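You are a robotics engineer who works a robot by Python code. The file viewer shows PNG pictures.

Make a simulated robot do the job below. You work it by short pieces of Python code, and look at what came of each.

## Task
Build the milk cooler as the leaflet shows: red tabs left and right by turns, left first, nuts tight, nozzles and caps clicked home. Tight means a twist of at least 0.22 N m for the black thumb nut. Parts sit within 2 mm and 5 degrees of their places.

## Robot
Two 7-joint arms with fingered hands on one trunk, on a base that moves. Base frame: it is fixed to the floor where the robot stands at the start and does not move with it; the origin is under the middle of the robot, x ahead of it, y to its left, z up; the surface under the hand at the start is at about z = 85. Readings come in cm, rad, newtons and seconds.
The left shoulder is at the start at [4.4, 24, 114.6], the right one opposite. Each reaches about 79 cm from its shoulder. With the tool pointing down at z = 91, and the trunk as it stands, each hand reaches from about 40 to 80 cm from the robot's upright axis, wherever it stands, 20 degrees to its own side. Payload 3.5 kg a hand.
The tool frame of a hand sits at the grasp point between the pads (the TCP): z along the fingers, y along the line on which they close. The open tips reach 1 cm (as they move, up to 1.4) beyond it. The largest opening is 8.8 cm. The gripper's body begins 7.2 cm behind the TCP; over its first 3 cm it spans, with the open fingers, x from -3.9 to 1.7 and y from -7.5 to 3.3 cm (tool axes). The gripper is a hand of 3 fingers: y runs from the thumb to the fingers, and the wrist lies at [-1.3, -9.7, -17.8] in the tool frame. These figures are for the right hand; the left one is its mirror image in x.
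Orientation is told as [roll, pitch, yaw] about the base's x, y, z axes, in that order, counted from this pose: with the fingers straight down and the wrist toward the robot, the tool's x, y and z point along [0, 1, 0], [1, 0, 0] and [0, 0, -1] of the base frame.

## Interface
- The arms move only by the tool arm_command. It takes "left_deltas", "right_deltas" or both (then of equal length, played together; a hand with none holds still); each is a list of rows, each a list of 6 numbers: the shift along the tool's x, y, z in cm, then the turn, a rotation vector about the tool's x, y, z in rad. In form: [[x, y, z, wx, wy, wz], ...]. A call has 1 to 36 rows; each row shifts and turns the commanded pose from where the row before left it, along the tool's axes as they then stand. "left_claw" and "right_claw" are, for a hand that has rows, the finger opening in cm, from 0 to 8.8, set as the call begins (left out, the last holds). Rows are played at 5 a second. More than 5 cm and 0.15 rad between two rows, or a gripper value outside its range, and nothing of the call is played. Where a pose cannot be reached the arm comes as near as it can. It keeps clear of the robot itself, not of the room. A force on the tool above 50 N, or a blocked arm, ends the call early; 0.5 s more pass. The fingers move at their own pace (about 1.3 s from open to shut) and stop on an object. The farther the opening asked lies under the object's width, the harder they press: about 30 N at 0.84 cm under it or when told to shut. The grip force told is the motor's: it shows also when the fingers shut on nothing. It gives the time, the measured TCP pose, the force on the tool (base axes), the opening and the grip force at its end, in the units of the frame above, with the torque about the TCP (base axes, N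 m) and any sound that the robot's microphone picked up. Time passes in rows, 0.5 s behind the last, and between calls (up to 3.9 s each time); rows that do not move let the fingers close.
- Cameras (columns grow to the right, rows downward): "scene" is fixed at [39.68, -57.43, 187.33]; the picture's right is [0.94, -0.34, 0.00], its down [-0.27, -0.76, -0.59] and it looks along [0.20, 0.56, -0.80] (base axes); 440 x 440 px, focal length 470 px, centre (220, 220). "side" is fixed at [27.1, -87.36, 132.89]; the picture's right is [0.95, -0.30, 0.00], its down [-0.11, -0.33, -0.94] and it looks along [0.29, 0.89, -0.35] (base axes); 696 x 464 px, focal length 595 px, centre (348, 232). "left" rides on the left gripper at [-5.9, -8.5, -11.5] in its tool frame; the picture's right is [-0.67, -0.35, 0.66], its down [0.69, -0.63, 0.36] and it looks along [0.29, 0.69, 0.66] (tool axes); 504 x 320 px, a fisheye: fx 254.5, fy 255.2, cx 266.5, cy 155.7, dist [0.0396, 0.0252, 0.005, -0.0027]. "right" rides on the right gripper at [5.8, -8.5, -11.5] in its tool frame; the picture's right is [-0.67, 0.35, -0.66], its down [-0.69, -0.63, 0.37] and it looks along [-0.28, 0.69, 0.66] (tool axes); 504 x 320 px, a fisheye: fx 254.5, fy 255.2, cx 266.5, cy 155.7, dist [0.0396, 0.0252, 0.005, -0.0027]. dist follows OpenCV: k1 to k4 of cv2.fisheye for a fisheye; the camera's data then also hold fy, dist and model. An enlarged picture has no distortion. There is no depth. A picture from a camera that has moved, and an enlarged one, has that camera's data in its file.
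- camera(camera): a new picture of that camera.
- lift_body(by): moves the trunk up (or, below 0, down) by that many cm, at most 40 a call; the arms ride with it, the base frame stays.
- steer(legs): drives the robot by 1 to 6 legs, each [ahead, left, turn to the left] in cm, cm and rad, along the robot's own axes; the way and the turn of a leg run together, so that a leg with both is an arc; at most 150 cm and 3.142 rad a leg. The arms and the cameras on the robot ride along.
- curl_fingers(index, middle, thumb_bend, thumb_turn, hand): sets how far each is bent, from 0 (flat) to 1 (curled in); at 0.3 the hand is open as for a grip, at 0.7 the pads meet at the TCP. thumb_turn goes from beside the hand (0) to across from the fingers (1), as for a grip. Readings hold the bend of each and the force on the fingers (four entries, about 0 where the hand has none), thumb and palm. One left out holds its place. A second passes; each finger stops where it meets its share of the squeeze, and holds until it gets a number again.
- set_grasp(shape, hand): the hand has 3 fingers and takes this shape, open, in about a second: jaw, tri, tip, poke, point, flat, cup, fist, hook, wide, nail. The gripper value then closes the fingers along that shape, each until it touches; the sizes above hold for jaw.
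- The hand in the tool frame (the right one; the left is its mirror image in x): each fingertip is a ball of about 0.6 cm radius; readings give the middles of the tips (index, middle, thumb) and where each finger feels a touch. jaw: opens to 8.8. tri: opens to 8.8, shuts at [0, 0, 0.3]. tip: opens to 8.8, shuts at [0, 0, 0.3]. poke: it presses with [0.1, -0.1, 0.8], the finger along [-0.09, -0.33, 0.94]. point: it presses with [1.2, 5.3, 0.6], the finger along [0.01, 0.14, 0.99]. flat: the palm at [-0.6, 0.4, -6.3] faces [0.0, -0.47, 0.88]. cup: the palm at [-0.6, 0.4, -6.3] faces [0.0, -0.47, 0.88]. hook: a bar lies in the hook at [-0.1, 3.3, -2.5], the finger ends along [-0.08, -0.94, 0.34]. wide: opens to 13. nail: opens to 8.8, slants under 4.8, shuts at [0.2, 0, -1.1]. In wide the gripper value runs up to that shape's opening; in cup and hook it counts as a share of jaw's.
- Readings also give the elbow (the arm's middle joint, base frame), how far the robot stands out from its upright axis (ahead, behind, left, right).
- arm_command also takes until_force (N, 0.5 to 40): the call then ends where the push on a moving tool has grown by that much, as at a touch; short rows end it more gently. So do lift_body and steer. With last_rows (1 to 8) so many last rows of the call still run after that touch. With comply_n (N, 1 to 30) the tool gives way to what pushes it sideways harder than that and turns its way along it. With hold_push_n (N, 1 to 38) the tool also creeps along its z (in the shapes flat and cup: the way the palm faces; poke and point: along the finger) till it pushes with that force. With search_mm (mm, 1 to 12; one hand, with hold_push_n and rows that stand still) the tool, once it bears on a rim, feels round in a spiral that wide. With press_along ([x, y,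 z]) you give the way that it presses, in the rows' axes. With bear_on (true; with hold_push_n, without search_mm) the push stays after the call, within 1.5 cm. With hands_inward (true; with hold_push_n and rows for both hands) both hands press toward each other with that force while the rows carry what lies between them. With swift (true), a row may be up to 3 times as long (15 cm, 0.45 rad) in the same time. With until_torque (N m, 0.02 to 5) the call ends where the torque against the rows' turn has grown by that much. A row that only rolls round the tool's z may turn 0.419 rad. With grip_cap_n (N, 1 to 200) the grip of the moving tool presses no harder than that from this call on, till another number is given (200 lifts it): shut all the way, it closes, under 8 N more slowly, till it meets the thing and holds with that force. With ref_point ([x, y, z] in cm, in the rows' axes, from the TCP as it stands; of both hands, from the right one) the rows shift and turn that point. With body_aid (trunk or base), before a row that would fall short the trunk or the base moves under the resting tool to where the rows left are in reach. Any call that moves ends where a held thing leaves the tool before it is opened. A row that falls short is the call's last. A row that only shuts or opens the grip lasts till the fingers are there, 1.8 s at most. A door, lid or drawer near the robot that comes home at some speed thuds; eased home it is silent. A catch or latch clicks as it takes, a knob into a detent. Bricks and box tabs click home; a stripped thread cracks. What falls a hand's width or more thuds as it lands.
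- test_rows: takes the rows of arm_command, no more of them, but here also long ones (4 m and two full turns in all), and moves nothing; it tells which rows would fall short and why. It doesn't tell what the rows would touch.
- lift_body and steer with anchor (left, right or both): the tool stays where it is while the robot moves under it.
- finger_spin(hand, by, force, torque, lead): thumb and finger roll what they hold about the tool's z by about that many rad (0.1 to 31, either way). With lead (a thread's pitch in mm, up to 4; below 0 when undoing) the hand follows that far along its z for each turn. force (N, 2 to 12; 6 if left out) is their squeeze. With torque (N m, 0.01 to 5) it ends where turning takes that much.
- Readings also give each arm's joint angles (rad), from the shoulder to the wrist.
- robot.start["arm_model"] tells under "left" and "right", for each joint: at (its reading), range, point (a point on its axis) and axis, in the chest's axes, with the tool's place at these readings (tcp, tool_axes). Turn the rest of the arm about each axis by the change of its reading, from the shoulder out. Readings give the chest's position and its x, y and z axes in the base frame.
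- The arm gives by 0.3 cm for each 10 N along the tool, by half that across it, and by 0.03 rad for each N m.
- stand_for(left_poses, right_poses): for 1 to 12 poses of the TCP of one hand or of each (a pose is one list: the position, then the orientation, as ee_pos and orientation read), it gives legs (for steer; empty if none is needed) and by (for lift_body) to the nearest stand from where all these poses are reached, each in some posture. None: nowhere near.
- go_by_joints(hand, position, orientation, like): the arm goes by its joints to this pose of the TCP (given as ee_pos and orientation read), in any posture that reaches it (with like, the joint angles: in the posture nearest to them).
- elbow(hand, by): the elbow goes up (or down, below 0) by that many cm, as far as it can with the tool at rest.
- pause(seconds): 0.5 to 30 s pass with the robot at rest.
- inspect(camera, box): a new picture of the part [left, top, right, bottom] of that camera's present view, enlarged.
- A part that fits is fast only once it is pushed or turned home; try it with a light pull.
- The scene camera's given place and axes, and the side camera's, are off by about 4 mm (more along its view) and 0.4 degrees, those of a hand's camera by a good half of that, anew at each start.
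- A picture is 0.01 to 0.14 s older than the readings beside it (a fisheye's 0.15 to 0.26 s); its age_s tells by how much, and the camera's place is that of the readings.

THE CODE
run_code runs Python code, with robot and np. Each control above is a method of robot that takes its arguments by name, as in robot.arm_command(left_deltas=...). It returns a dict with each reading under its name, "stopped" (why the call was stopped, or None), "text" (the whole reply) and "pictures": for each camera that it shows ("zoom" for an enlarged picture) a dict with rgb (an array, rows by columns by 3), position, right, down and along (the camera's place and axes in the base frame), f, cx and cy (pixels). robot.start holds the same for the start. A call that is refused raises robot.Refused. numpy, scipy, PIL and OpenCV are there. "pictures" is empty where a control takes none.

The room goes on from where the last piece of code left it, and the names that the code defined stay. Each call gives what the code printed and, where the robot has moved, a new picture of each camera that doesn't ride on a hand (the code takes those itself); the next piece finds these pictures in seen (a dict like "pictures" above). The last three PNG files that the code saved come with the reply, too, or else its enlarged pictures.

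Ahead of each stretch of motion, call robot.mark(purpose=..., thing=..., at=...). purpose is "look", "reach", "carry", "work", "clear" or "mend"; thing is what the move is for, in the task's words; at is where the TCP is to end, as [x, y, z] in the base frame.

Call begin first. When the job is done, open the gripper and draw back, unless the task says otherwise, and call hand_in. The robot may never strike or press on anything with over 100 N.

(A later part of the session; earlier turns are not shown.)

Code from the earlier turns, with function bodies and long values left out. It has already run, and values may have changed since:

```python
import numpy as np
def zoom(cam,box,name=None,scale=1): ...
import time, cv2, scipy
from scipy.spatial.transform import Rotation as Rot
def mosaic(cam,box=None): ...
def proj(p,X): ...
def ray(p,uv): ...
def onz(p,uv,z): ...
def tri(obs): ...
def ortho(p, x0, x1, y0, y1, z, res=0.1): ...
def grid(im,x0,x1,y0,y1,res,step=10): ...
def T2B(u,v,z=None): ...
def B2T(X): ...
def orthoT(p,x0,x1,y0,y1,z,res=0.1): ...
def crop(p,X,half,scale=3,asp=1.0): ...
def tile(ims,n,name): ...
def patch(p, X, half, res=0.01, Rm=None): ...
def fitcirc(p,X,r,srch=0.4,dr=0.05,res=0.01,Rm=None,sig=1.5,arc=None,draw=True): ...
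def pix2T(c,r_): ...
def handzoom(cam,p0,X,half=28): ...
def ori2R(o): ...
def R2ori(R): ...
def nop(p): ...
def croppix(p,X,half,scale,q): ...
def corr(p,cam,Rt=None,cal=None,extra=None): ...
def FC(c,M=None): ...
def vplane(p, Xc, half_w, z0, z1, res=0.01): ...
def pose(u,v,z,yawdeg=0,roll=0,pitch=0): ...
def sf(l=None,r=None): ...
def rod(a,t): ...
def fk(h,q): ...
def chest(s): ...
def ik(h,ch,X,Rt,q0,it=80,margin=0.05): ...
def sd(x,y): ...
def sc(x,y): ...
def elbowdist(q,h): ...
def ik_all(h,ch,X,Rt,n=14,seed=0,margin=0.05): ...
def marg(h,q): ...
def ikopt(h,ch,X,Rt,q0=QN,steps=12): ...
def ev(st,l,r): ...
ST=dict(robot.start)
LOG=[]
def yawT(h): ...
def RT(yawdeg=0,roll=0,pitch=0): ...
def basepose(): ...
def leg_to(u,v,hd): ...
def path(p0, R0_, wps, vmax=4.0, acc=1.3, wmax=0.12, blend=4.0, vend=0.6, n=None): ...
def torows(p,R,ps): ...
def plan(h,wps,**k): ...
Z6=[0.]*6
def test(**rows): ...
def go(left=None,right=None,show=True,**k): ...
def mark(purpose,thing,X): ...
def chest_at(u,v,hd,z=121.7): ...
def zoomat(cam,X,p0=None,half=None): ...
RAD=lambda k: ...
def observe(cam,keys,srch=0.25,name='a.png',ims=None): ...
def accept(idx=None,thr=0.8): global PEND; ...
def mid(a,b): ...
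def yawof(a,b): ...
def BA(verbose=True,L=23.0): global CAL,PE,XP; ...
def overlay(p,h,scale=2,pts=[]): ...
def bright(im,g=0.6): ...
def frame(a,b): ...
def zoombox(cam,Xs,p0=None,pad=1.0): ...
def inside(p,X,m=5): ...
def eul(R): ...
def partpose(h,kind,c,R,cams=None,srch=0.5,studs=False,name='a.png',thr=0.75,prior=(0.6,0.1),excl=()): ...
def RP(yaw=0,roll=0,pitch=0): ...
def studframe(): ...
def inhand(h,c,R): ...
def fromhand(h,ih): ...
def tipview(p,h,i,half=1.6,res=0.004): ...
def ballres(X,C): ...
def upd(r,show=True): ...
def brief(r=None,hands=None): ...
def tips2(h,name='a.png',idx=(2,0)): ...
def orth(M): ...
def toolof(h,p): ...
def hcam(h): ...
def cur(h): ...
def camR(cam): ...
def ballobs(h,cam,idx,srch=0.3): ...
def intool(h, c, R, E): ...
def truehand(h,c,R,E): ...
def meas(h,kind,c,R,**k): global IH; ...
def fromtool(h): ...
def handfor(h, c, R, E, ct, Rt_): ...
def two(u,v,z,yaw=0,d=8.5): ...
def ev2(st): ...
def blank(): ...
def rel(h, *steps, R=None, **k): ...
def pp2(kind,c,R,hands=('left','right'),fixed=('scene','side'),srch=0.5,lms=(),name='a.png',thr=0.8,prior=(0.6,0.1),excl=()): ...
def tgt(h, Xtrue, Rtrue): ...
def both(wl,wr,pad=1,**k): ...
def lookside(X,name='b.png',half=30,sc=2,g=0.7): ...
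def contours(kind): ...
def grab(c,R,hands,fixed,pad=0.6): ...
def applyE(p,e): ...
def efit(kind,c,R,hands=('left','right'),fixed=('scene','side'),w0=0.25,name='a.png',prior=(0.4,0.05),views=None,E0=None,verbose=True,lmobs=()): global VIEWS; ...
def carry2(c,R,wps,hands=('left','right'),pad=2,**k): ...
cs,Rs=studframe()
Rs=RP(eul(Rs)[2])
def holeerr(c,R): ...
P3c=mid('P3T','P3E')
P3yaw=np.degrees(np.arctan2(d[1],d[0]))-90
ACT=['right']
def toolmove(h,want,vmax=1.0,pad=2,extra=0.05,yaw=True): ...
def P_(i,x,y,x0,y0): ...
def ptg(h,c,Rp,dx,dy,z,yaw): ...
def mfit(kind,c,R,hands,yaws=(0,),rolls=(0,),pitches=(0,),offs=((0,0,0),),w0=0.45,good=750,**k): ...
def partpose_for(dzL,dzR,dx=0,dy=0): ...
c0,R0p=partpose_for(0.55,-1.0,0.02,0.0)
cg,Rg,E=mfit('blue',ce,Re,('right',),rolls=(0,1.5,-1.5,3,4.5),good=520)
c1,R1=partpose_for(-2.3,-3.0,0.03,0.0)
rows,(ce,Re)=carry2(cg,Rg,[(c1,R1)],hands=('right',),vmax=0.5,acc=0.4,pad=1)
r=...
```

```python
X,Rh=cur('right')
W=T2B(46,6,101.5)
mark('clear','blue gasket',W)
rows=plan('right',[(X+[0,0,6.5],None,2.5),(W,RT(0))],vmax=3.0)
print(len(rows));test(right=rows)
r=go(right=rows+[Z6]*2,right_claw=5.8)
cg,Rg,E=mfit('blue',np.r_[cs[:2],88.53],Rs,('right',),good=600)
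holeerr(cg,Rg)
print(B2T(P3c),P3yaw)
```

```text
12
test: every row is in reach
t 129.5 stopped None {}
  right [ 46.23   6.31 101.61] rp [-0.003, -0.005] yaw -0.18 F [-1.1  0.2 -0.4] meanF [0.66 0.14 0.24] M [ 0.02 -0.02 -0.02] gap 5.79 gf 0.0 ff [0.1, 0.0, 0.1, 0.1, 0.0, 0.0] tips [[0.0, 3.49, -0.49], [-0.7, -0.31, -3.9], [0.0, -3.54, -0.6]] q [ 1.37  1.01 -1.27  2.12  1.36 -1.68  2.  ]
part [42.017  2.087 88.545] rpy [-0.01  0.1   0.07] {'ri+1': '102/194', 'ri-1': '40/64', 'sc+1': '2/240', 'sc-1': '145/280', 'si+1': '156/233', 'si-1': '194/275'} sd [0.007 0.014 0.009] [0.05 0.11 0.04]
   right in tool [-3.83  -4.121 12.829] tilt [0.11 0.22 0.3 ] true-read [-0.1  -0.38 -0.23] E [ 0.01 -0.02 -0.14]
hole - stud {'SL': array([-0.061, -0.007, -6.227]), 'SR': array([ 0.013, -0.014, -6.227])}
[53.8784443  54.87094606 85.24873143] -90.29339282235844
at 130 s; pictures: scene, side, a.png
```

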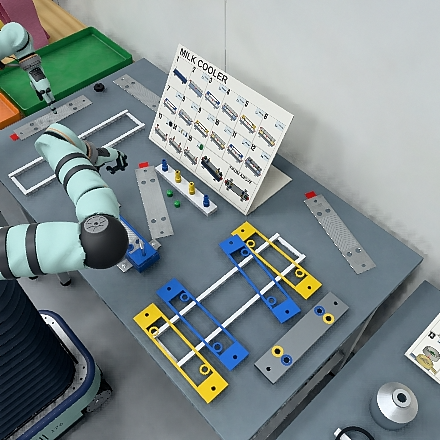

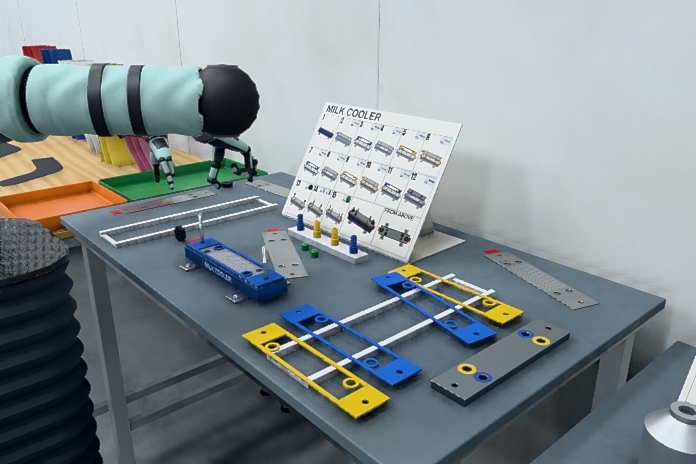

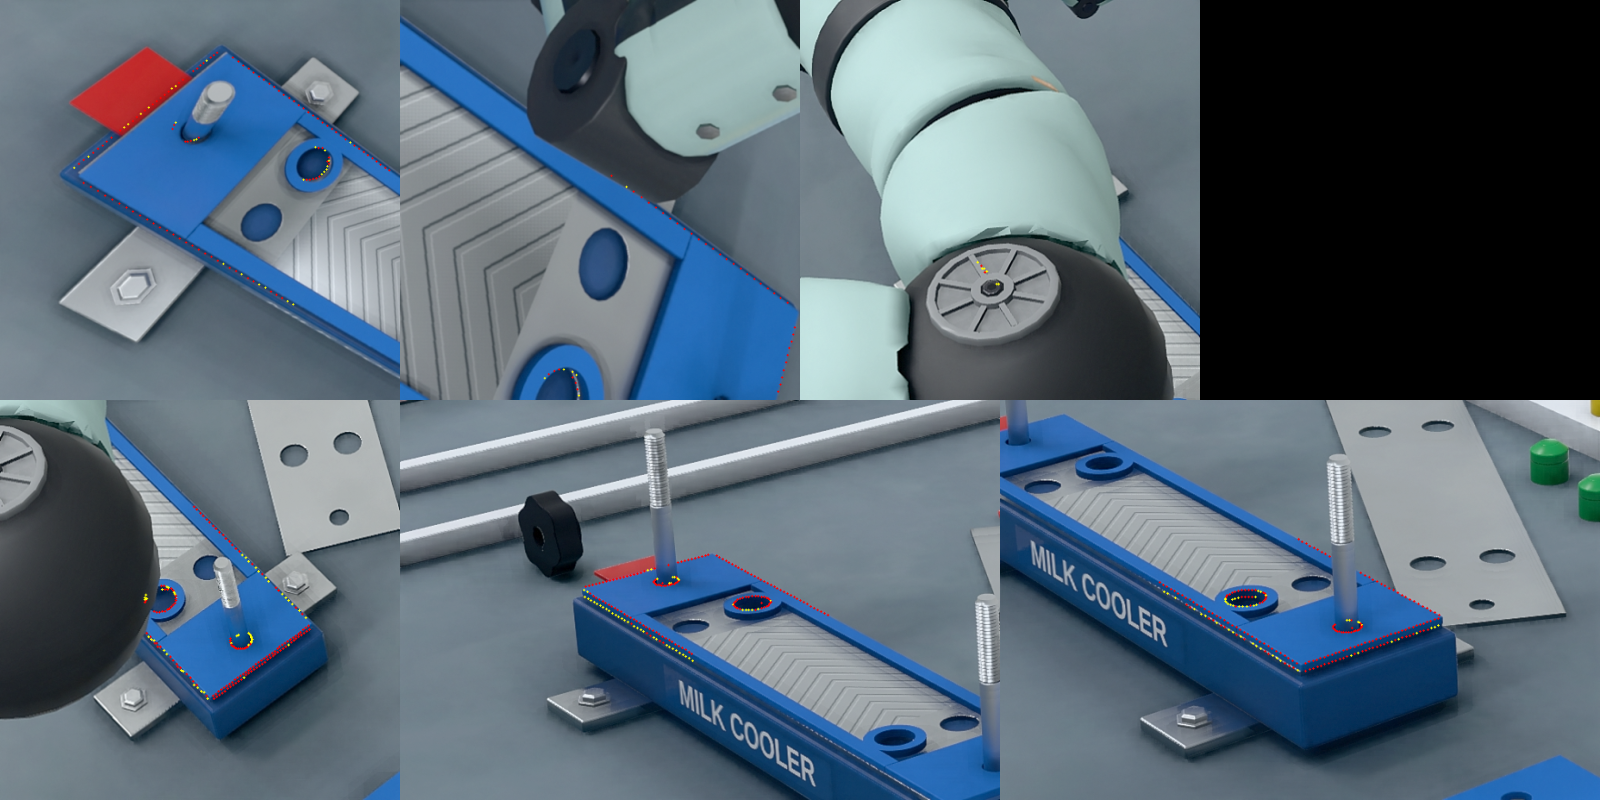

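```python
cp,Rp,E=mfit('plate',P3c,RP(P3yaw,0,0),('left',),good=450,w0=0.3)
for L in LOG:
    t=L.get('left_fingertips')
    if t and L.get('left_touch'): print(L.get('time_s'), L.get('left_finger_gap'),L.get('left_gripper_force'),L.get('left_finger forces'), t, L.get('left_touch'), np.round(L['left_ee_pos'][2],2))
```

```text
part [53.883 54.878 85.246] rpy [ 0.000e+00 -1.000e-02 -9.025e+01] {'le+1': '144/249', 'le-1': '198/269', 'sc+1': '236/269', 'sc-1': '225/291', 'si+1': '139/262', 'si-1': '142/281'} sd [0.006 0.013 0.008] [0.07 0.04 0.04]
   left in tool [ 0.39  -0.118  4.948] tilt [-0.15 -0.11  0.24] true-read [-0.12 -0.09 -0.23] E [ 0.07 -0.15 -0.01]
14.5 5.2 13.1 [6.1, 2.6, 0.0, 0.0, 8.6, 0.0] [[-0.48, 3.22, 0.28], [0.91, 3.29, 0.36], [-0.07, -3.16, 0.29]] [[-0.49, 2.87, 0.47], [0.9, 2.96, 0.47], [0.0, -2.97, 0.48]] 86.92
17.9 4.39 14.7 [11.9, 1.4, 0.0, 0.0, 14.1, 0.0] [[-0.44, 2.89, 0.29], [0.92, 2.65, 0.28], [-0.07, -2.92, 0.33]] [[-0.52, 3.01, -0.9], [0.88, 3.24, -0.88], [-0.03, -2.61, 0.12]] 86.3
25.7 5.56 8.2 [1.7, 1.6, 0.0, 0.0, 4.3, 0.0] [[-0.57, 3.26, 0.36], [0.9, 3.3, 0.41], [0.0, -3.42, 0.27]] [[-0.42, 2.87, 0.4], [0.9, 2.91, 0.36], [-0.01, -2.89, 0.28]] 86.77
34.4 5.02 5.8 [6.9, 0.0, 0.1, 0.0, 4.8, 0.0] [[0.0, 3.24, -0.97], [0.78, -0.17, -4.77], [-0.05, -3.04, -1.07]] [[0.29, 2.96, -0.4], None, [-0.04, -2.76, -0.38]] 86.09
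35.7 5.07 6.4 [4.4, 0.0, 0.1, 0.0, 4.5, 0.0] [[-0.02, 3.1, -0.91], [0.81, -0.24, -4.89], [-0.01, -3.2, -0.85]] [[0.37, 2.94, -0.32], None, [0.39, -2.9, -0.22]] 86.96
36.8 5.07 10.2 [7.9, 0.1, 0.0, 0.1, 8.0, 0.0] [[-0.02, 3.1, -0.91], [0.81, -0.24, -4.89], [-0.1, -3.21, -0.91]] [[0.46, 2.9, -0.27], None, [0.2, -2.84, -0.21]] 86.96
44.6 5.31 16.2 [9.7, 5.7, 0.0, 0.1, 15.2, 0.0] [[-0.44, 3.29, 0.22], [0.86, 3.22, 0.24], [-0.02, -3.33, 0.28]] [[-0.49, 2.87, 0.32], [0.9, 2.89, 0.28], [0.01, -2.81, 0.33]] 86.56
45.7 5.29 15.9 [9.7, 5.6, 0.1, 0.0, 15.0, 0.1] [[-0.44, 3.29, 0.22], [0.86, 3.22, 0.24], [-0.02, -3.33, 0.28]] [[-0.57, 2.88, 0.15], [0.91, 2.94, 0.32], [-0.01, -2.87, 0.29]] 87.44
47.7 5.29 16.6 [9.5, 5.4, 0.0, 0.0, 15.1, 0.1] [[-0.44, 3.29, 0.22], [0.86, 3.22, 0.24], [-0.02, -3.33, 0.28]] [[-0.56, 2.9, 0.33], [0.86, 2.82, 0.34], [-0.01, -2.91, 0.22]] 87.44
74.9 5.41 7.2 [1.3, 0.0, 0.1, 0.0, 1.0, 0.0] [[-0.09, 2.66, -0.71], [0.83, -0.29, -4.79], [0.05, -2.77, -0.72]] [[-0.18, 3.13, -1.69], None, [0.03, -2.57, -1.32]] 85.16
77.6 2.65 0.2 [5.8, 5.0, 0.1, 0.0, 1.3, 0.0] [[-0.14, 1.96, -1.02], [0.74, -0.32, -4.21], [-0.14, -2.04, -1.21]] [[-0.09, 2.82, -1.71], [1.05, 2.4, -1.83], [0.06, -2.99, -2.03]] 86.78
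82.9 2.66 0.6 [5.8, 4.8, 0.0, 0.0, 1.2, 0.1] [[-0.14, 1.96, -1.02], [0.61, -0.41, -4.11], [-0.14, -2.04, -1.21]] [[-0.14, 2.69, -1.74], [0.98, 2.5, -1.92], [0.05, -3.01, -2.01]] 93.49
84.6 2.66 0.9 [5.4, 4.5, 0.0, 0.0, 1.2, 0.0] [[-0.14, 1.96, -1.02], [0.61, -0.41, -4.11], [-0.14, -2.04, -1.21]] [[-0.13, 2.66, -1.68], [1.02, 2.48, -1.9], [0.0, -3.09, -1.99]] 91.68
86.1 2.66 0.7 [5.4, 4.5, 0.1, 0.0, 1.4, 0.0] [[-0.14, 1.96, -1.02], [0.61, -0.41, -4.11], [-0.14, -2.04, -1.21]] [[-0.1, 2.68, -1.66], [0.99, 2.49, -1.91], [-0.01, -3.14, -2.01]] 88.99
87.4 4.98 0.1 [0.0, 0.0, 0.0, 0.0, 1.7, 0.1] [[0.05, 3.12, -0.96], [0.68, -0.27, -4.0], [0.0, -3.38, -0.99]] [None, None, [-0.02, -2.93, -1.27]] 88.95
at 130 s; pictures: a.png
```

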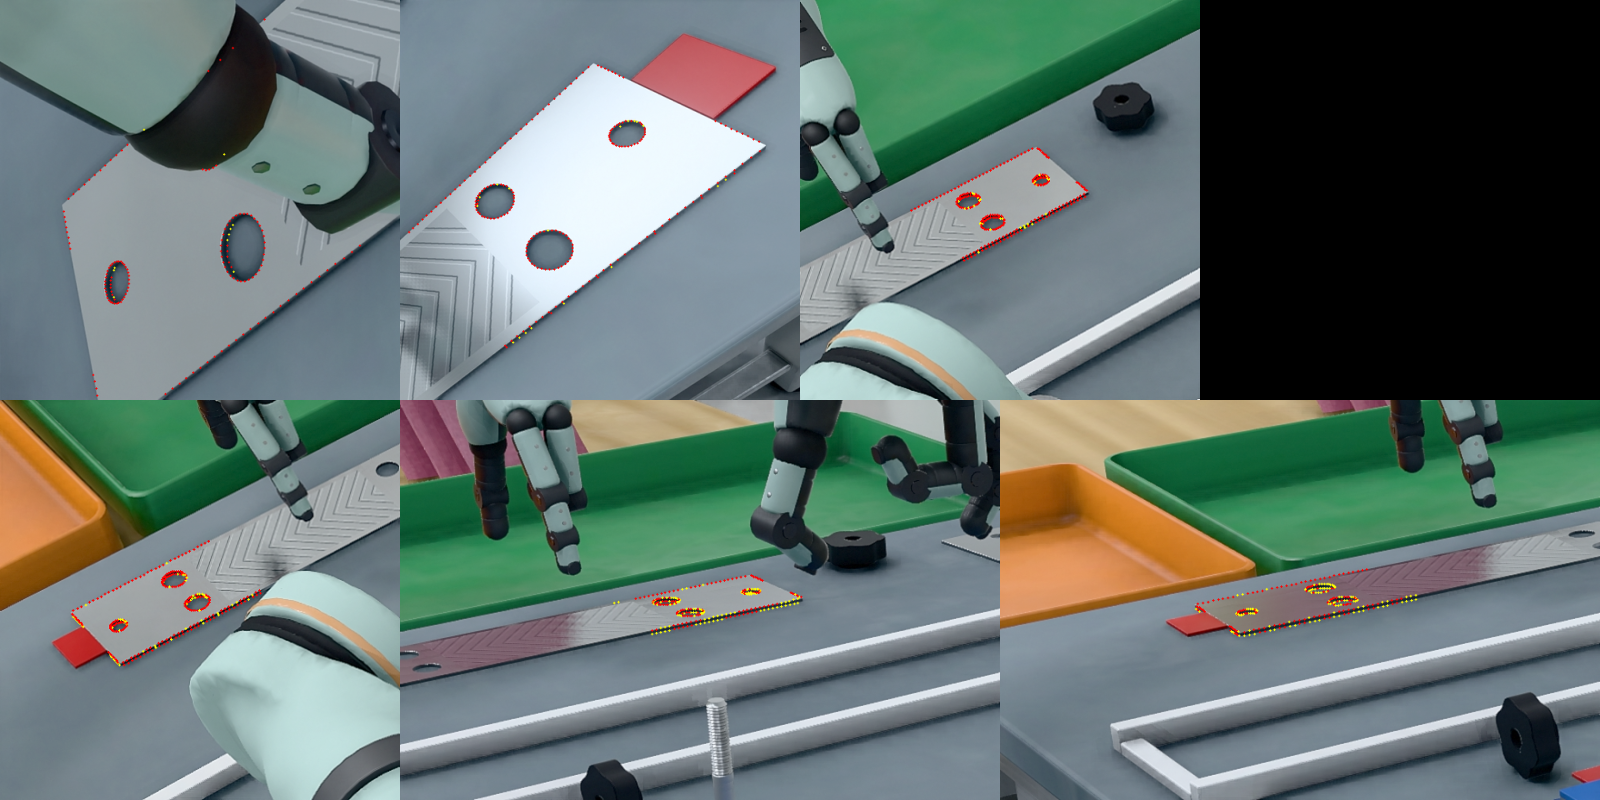

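```python
mark('reach','plate',cp)
rows=toolmove('left',[1.3,-0.02,0.55],vmax=2.0,pad=3,extra=0)
r=go(left=rows,left_claw=5.5,grip_cap_n=6)
cp,Rp,E=mfit('plate',cp,Rp,('left',),good=450,w0=0.3)
```

```text
t 131.6 stopped None {}
  right [ 46.22   6.32 101.61] rp [-0.003, -0.005] yaw -0.18 F [ 0.2 -0.2  0.8] meanF [ 0.2   0.03 -0.28] M [-0.01 -0.01  0.02] gap 5.79 gf 0.2 ff [0.0, 0.1, 0.0, 0.0, 0.1, 0.0] tips [[0.0, 3.49, -0.49], [-0.7, -0.31, -3.9], [0.0, -3.54, -0.6]] q [ 1.37  1.01 -1.27  2.12  1.36 -1.68  2.  ]
part [53.885 54.875 85.248] rpy [ 1.000e-02 -0.000e+00 -9.025e+01] {'le+1': '158/241', 'le-1': '199/271', 'sc+1': '235/269', 'sc-1': '223/291', 'si+1': '134/262', 'si-1': '139/281'} sd [0.006 0.013 0.008] [0.07 0.04 0.04]
   left in tool [1.305 0.013 0.559] tilt [-0.13 -0.11  0.2 ] true-read [ 0.    0.03 -0.18] E [-0.12 -0.11 -0.08]
at 132 s; pictures: scene, side, a.png
```

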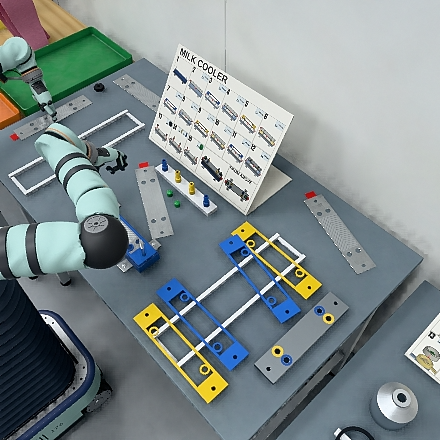

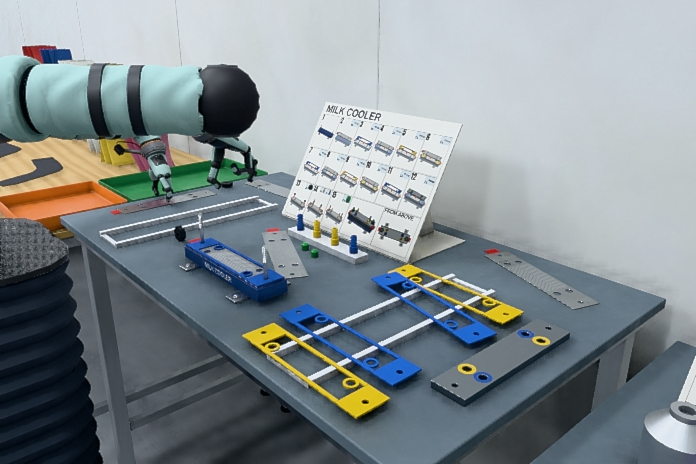

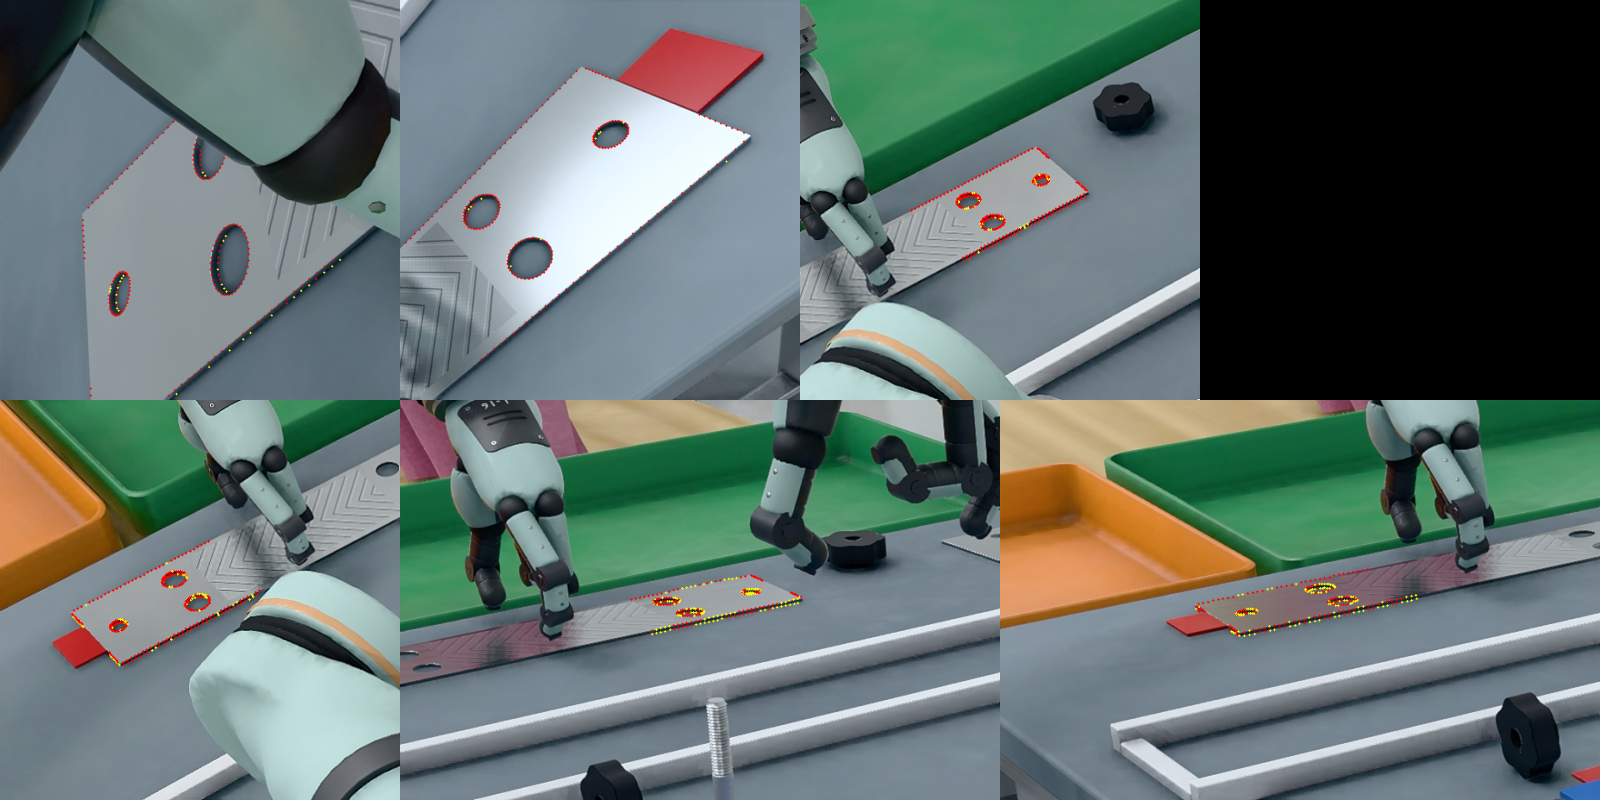

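```python
print(ACT)
ACT=['left']
r=go(left=[[0,0.02,0.3,0,0,0],[0,0,0.25,0,0,0]]+[[0,0,0.1,0,0,0]]*4+[Z6]*2,until_force=3)
cp,Rp,E=mfit('plate',cp,Rp,('left',),good=450,w0=0.3)
```

```text
['right']
t 133.5 stopped None {'left_touch': [[-0.28, 3.26, -0.01], None, None]}
  left [52.71 54.83 85.05] rp [0.004, 0.002] yaw -90.31 F [0.1 0.6 0.8] meanF [-0.33  0.06  0.85] M [-0.05  0.    0.  ] gap 5.5 gf 0.0 ff [1.3, 0.0, 0.0, 0.1, 0.1, 0.1] tips [[0.01, 3.36, -0.71], [0.68, -0.27, -4.0], [0.04, -3.51, -0.77]] q [ 0.94  0.73 -0.52  0.55  2.2  -1.84 -1.24]
part [53.888 54.885 85.241] rpy [ 1.000e-02 -2.000e-02 -9.024e+01] {'le+1': '183/238', 'le-1': '201/273', 'sc+1': '238/269', 'sc-1': '225/291', 'si+1': '137/262', 'si-1': '143/281'} sd [0.006 0.013 0.008] [0.06 0.04 0.04]
   left in tool [ 1.168 -0.136 -0.318] tilt [-0.17 -0.03  0.2 ] true-read [ 0.01 -0.07 -0.13] E [-0.1  -0.19  0.01]
at 134 s; pictures: scene, side, a.png
```

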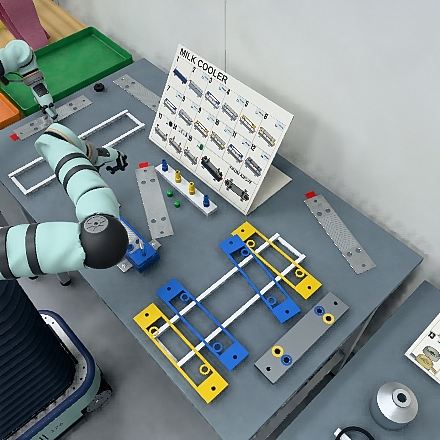

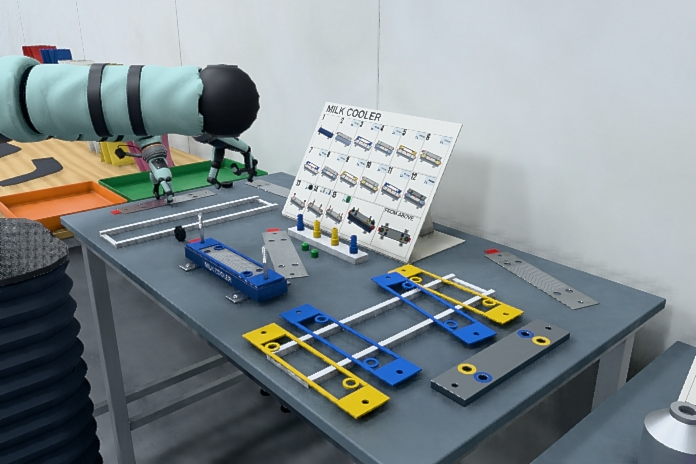

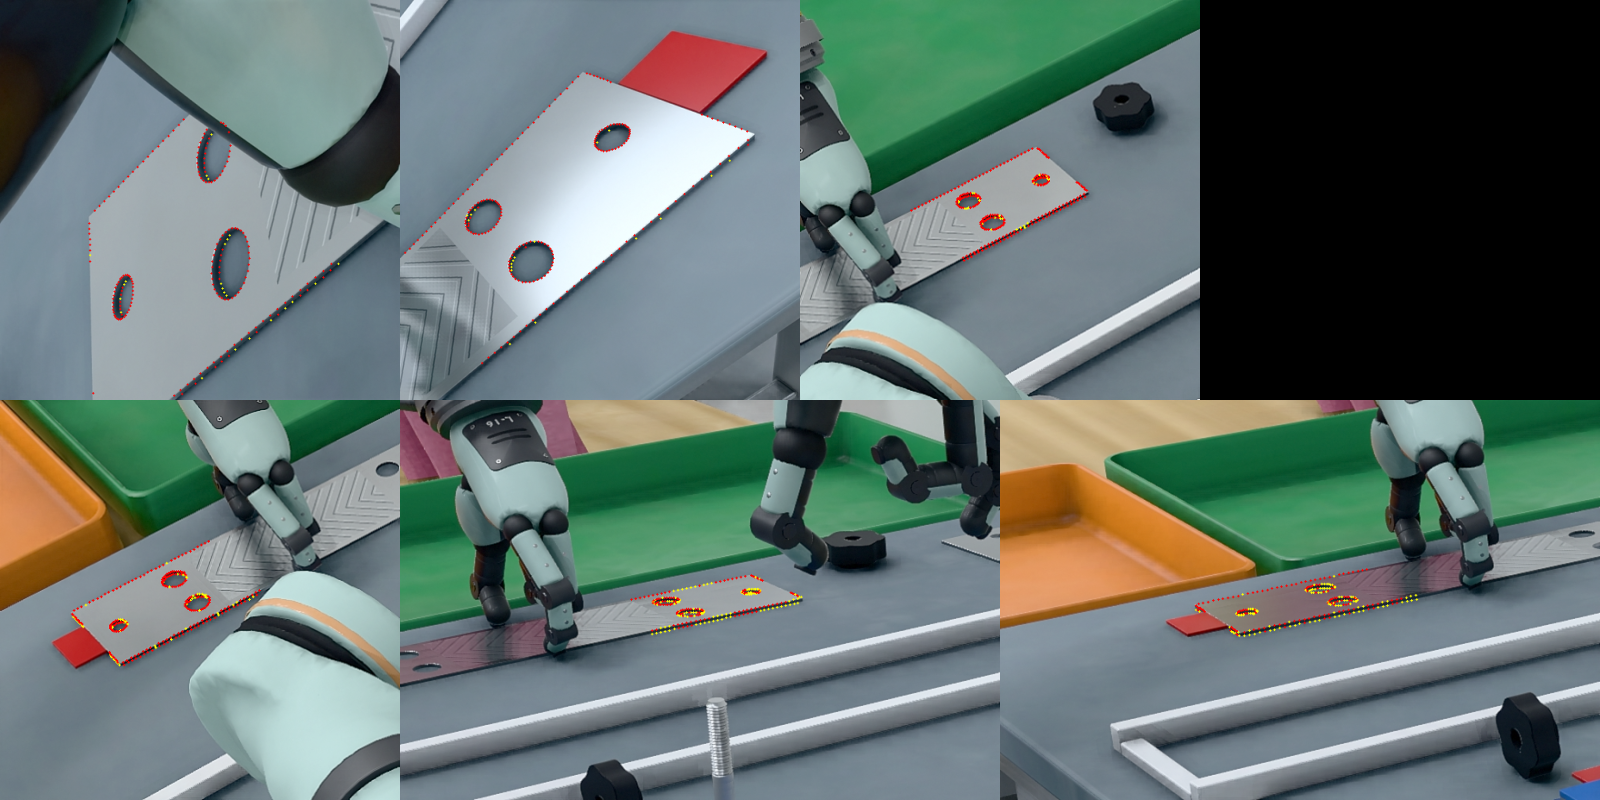

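```python
r=go(left=[[0,-0.1,0.14,0,0,0]],show=False)
r=go(left=[[0,0,0.08,0,0,0],[0,0,0.08,0,0,0]]+[Z6]*3,left_claw=0,grip_cap_n=7)
cp,Rp,E=mfit('plate',cp,Rp,('left',),good=450,w0=0.3)
```

```text
t 135.5 stopped None {'left_touch': [[0.29, 2.89, -0.44], None, [0.23, -2.93, -0.39]]}
  left [52.66 54.84 84.82] rp [0.007, 0.0] yaw -90.31 F [0.5 0.1 4.4] meanF [0.32 0.62 4.  ] M [-0.02  0.04  0.06] gap 5.0 gf 7.1 ff [8.4, 0.0, 0.0, 0.0, 6.9, 0.1] tips [[0.01, 3.11, -0.94], [0.75, -0.32, -4.67], [-0.13, -3.03, -0.99]] q [ 0.94  0.73 -0.52  0.54  2.2  -1.84 -1.25]
part [53.887 54.83  85.245] rpy [-2.000e-02 -1.000e-02 -8.998e+01] {'le+1': '169/238', 'le-1': '204/273', 'sc+1': '222/269', 'sc-1': '223/291', 'si+1': '147/260', 'si-1': '148/281'} sd [0.006 0.013 0.008] [0.06 0.04 0.04]
   left in tool [ 1.26  -0.057 -0.537] tilt [-0.18  0.06  0.39] true-read [-0.03 -0.06 -0.12] E [-0.01 -0.14  0.04]
at 136 s; pictures: scene, side, a.png
```

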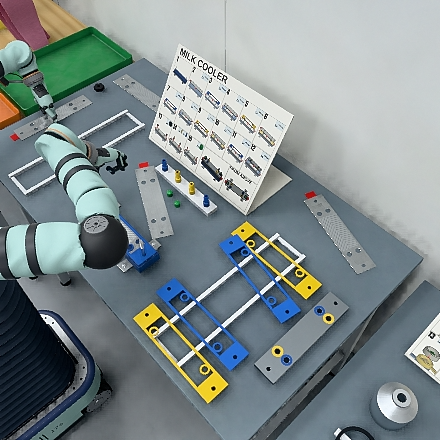

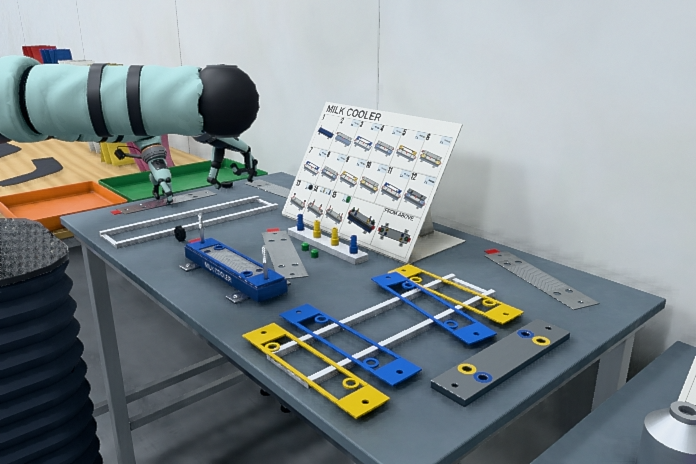

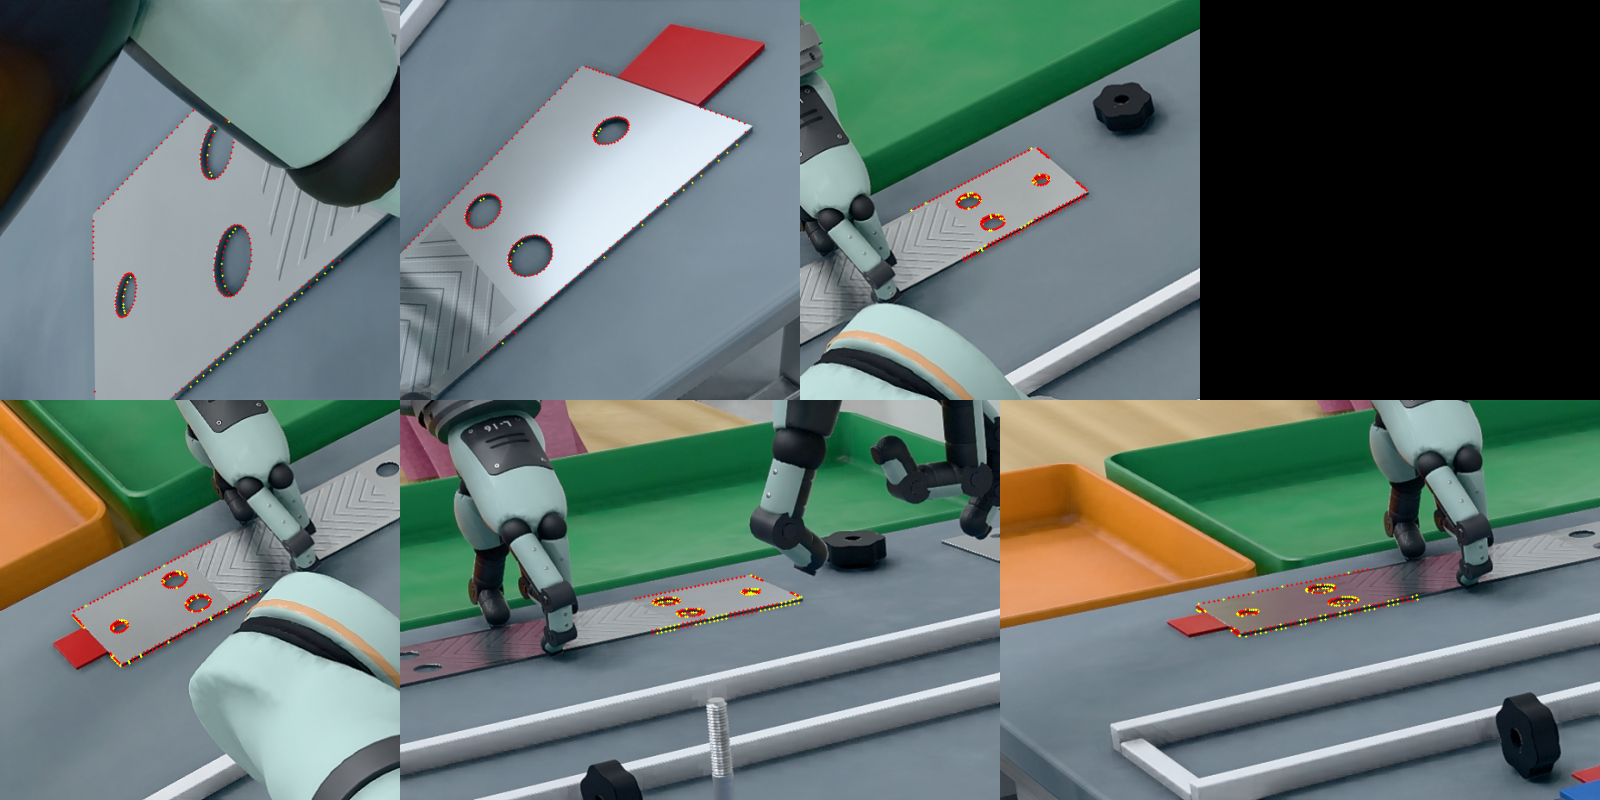

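```python
mark('carry','plate',T2B(52,34,86))
a=9.0
def tiltpose(u,v,yaw,a,extra=0.0,sg=1):
    return T2B(u,v,85.245+13*np.sin(np.radians(abs(a)))+extra),RP(yaw,0,0)@Rot.from_euler('x',-a*sg,degrees=True).as_matrix()
c1,R1=tiltpose(53.9,54.83,-90,a,0.2)
rows,(ce,Re)=carry2(cp,Rp,[(c1,R1)],hands=('left',),vmax=0.6,acc=0.25,pad=2)
print(len(rows['left']));test(**rows)
r=go(**rows)
cp,Rp,E=mfit('plate',ce,Re,('left',),good=450,w0=0.3,rolls=(0,2,-2),offs=((0,0,0),(0,0,-0.3)))
```

```text
7
test: every row is in reach
t 136.9 stopped stopped in row 5 (left hand): the held thing left the tool; the commanded pose is now the measured one {'left hand out of reach, approached as far as the arm can': 'row 4 (row 4: the arm is stretched; short by 0.3 cm and 0.017 rad)'}
  left [52.82 54.85 86.02] rp [-0.081, -0.007] yaw -90.13 F [0.3 0.2 0. ] meanF None M [ 0.03 -0.    0.01] gap 2.81 gf 0.0 ff [0.0, 0.0, 0.0, 0.1, 0.1, 0.0] tips [[-0.17, 1.72, -1.02], [0.72, -0.36, -3.96], [-0.11, -2.29, -1.05]] q [ 1.12  0.64 -0.58  0.18  2.24 -1.96 -1.31]
part [54.098 54.871 87.38 ] rpy [-10.86   0.52 -90.38] {'le+1': '19/244', 'le-1': '10/273', 'sc+1': '26/270', 'sc-1': '9/291', 'si+1': '16/247', 'si-1': '29/267'} sd [0.023 0.037 0.021] [0.19 0.09 0.1 ]
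   left in tool [ 1.247  0.054 -1.548] tilt [-6.15  0.65 -0.02] true-read [-0.09  0.08 -0.08] E [-0.01 -0.02 -0.04]
at 138 s; pictures: scene, side, a.png
```

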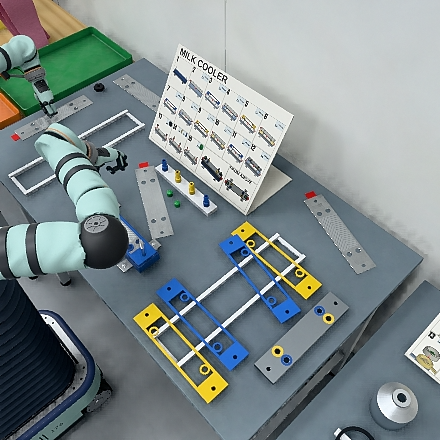

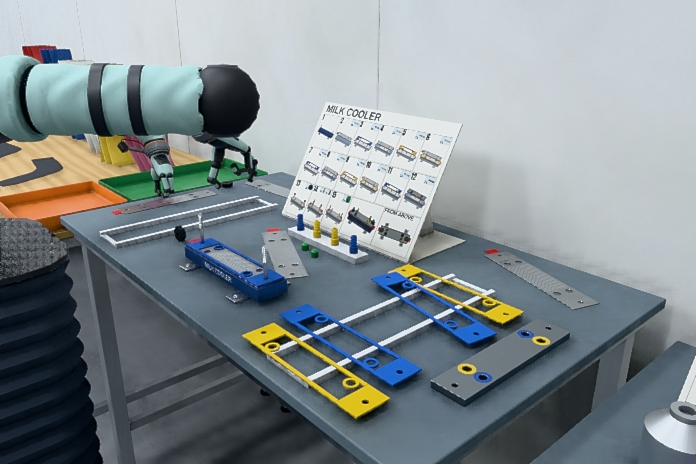

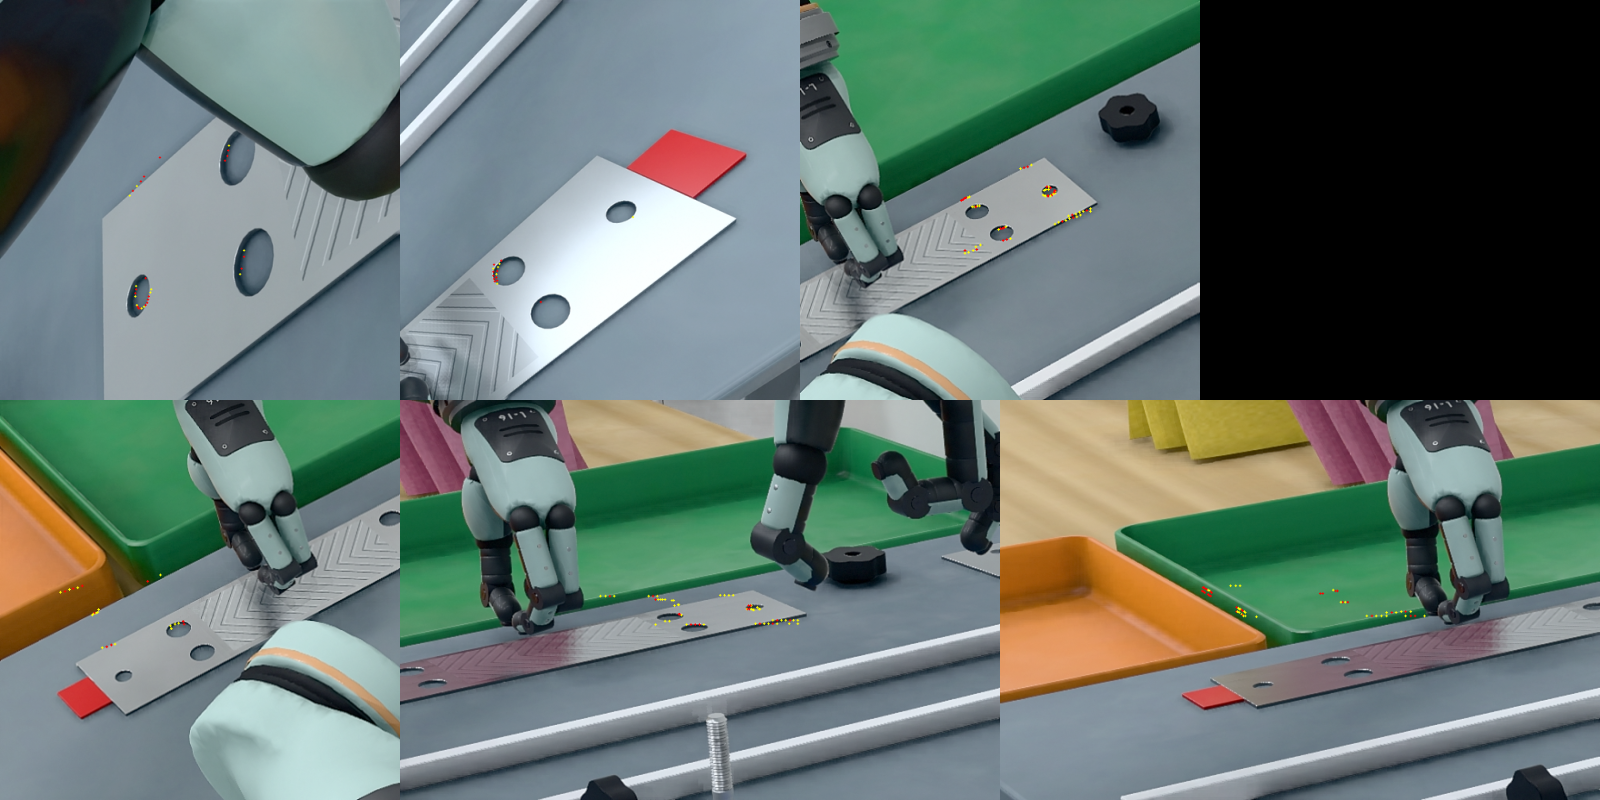

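```python
cp,Rp,E=mfit('plate',T2B(53.88,54.85,85.245),RP(-90,0,0),('left',),good=450,w0=0.4,yaws=(0,2,-2))
ims=[]
for h in('left','right'):
    X,Rh=cur(h)
    for j in(0,2):
        T=X+Rh@np.array(ST[h+'_fingertips'][j])
        for cam in(h,'side'):
            try:
                p0=hcam(cam) if cam==h else None
                p=zoombox(cam,[T+np.array(d) for d in[(1.3,1.3,1.3),(-1.3,-1.3,-1.3),(1.3,-1.3,0),(-1.3,1.3,0)]],p0,pad=0.0)
                uv=proj(p,T);s=int(1.8*p['f']/((T-p['position'])@p['along']))
                im=cv2.getRectSubPix(bright(p['rgb'],0.5),(2*s,2*s),(float(uv[0]),float(uv[1])))
                ims.append(cv2.resize(im,(400,400),interpolation=cv2.INTER_CUBIC))
            except Exception as e: print(h,j,cam,e)
tile(ims,4,'a.png')
```

```text
part [54.047 54.687 85.243] rpy [ 2.000e-02 -1.000e-02 -8.981e+01] {'le+1': '172/241', 'le-1': '220/272', 'sc+1': '226/269', 'sc-1': '226/290', 'si+1': '140/260', 'si-1': '142/281'} sd [0.006 0.013 0.008] [0.06 0.04 0.04]
   left in tool [1.472 0.119 0.608] tilt [4.74 0.11 0.49] true-read [-0.19 -0.03 -0.05] E [-0.1  -0.15  0.  ]
at 138 s; pictures: a.png
```

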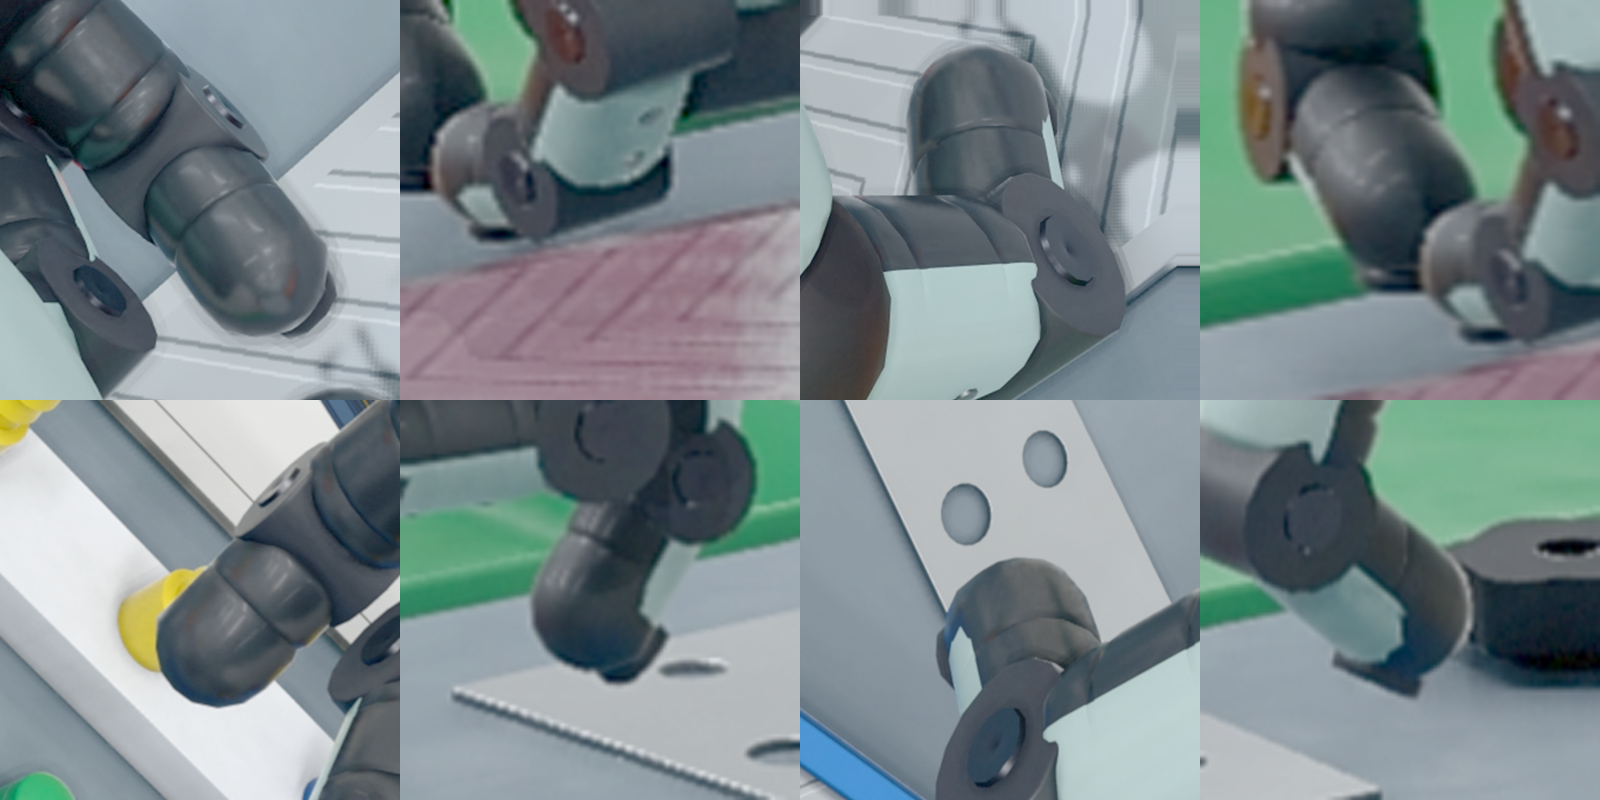

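```python
def handover(h,c,Rpart,x,y,zabove,vmax=2.0,via=0.4,pad=3):
    # tool-down pose with the part centre at in-tool (x,y,zabove)
    yaw=eul(Rpart)[2];Rt_=RT(yaw);X=c-Rt_@np.array([x,y,zabove])
    Xr,Rr=tgt(h,X,Rt_);X0,_=cur(h)
    wps=[((X0+Xr)/2+[0,0,via],Rr,3.0),(Xr,Rr)] if via else [(Xr,Rr)]
    return plan(h,wps,vmax=vmax)+[Z6]*pad,Xr
rows,Xr=handover('left',cp,Rp,10.0,-0.05,0.5)
mark('mend','plate',Xr)
r=go(left=rows,left_claw=5.5,grip_cap_n=7)
cp,Rp,E=mfit('plate',cp,Rp,('left',),good=450,w0=0.3)
```

```text
t 140.5 stopped None {}
  left [44.04 54.61 85.77] rp [0.002, 0.003] yaw -89.91 F [ 0.2 -0.4 -0.2] meanF [ 0.    0.08 -0.25] M [-0.   -0.01  0.  ] gap 5.56 gf 0.1 ff [0.1, 0.0, 0.0, 0.0, 0.0, 0.1] tips [[-0.01, 3.29, -0.56], [0.72, -0.36, -3.96], [0.06, -3.41, -0.72]] q [ 0.55  0.98 -0.44  1.28  2.23 -1.71 -0.98]
part [54.045 54.689 85.243] rpy [ 1.00e-02 -2.00e-02 -8.98e+01] {'le+1': '99/103', 'le-1': '133/291', 'sc+1': '229/269', 'sc-1': '186/290', 'si+1': '135/259', 'si-1': '121/281'} sd [0.006 0.014 0.008] [0.07 0.04 0.04]
   left in tool [10.159 -0.213  0.507] tilt [-0.04 -0.18  0.19] true-read [-0.15 -0.14 -0.03] E [-0.13 -0.16  0.03]
at 140 s; pictures: scene, side, a.png
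```

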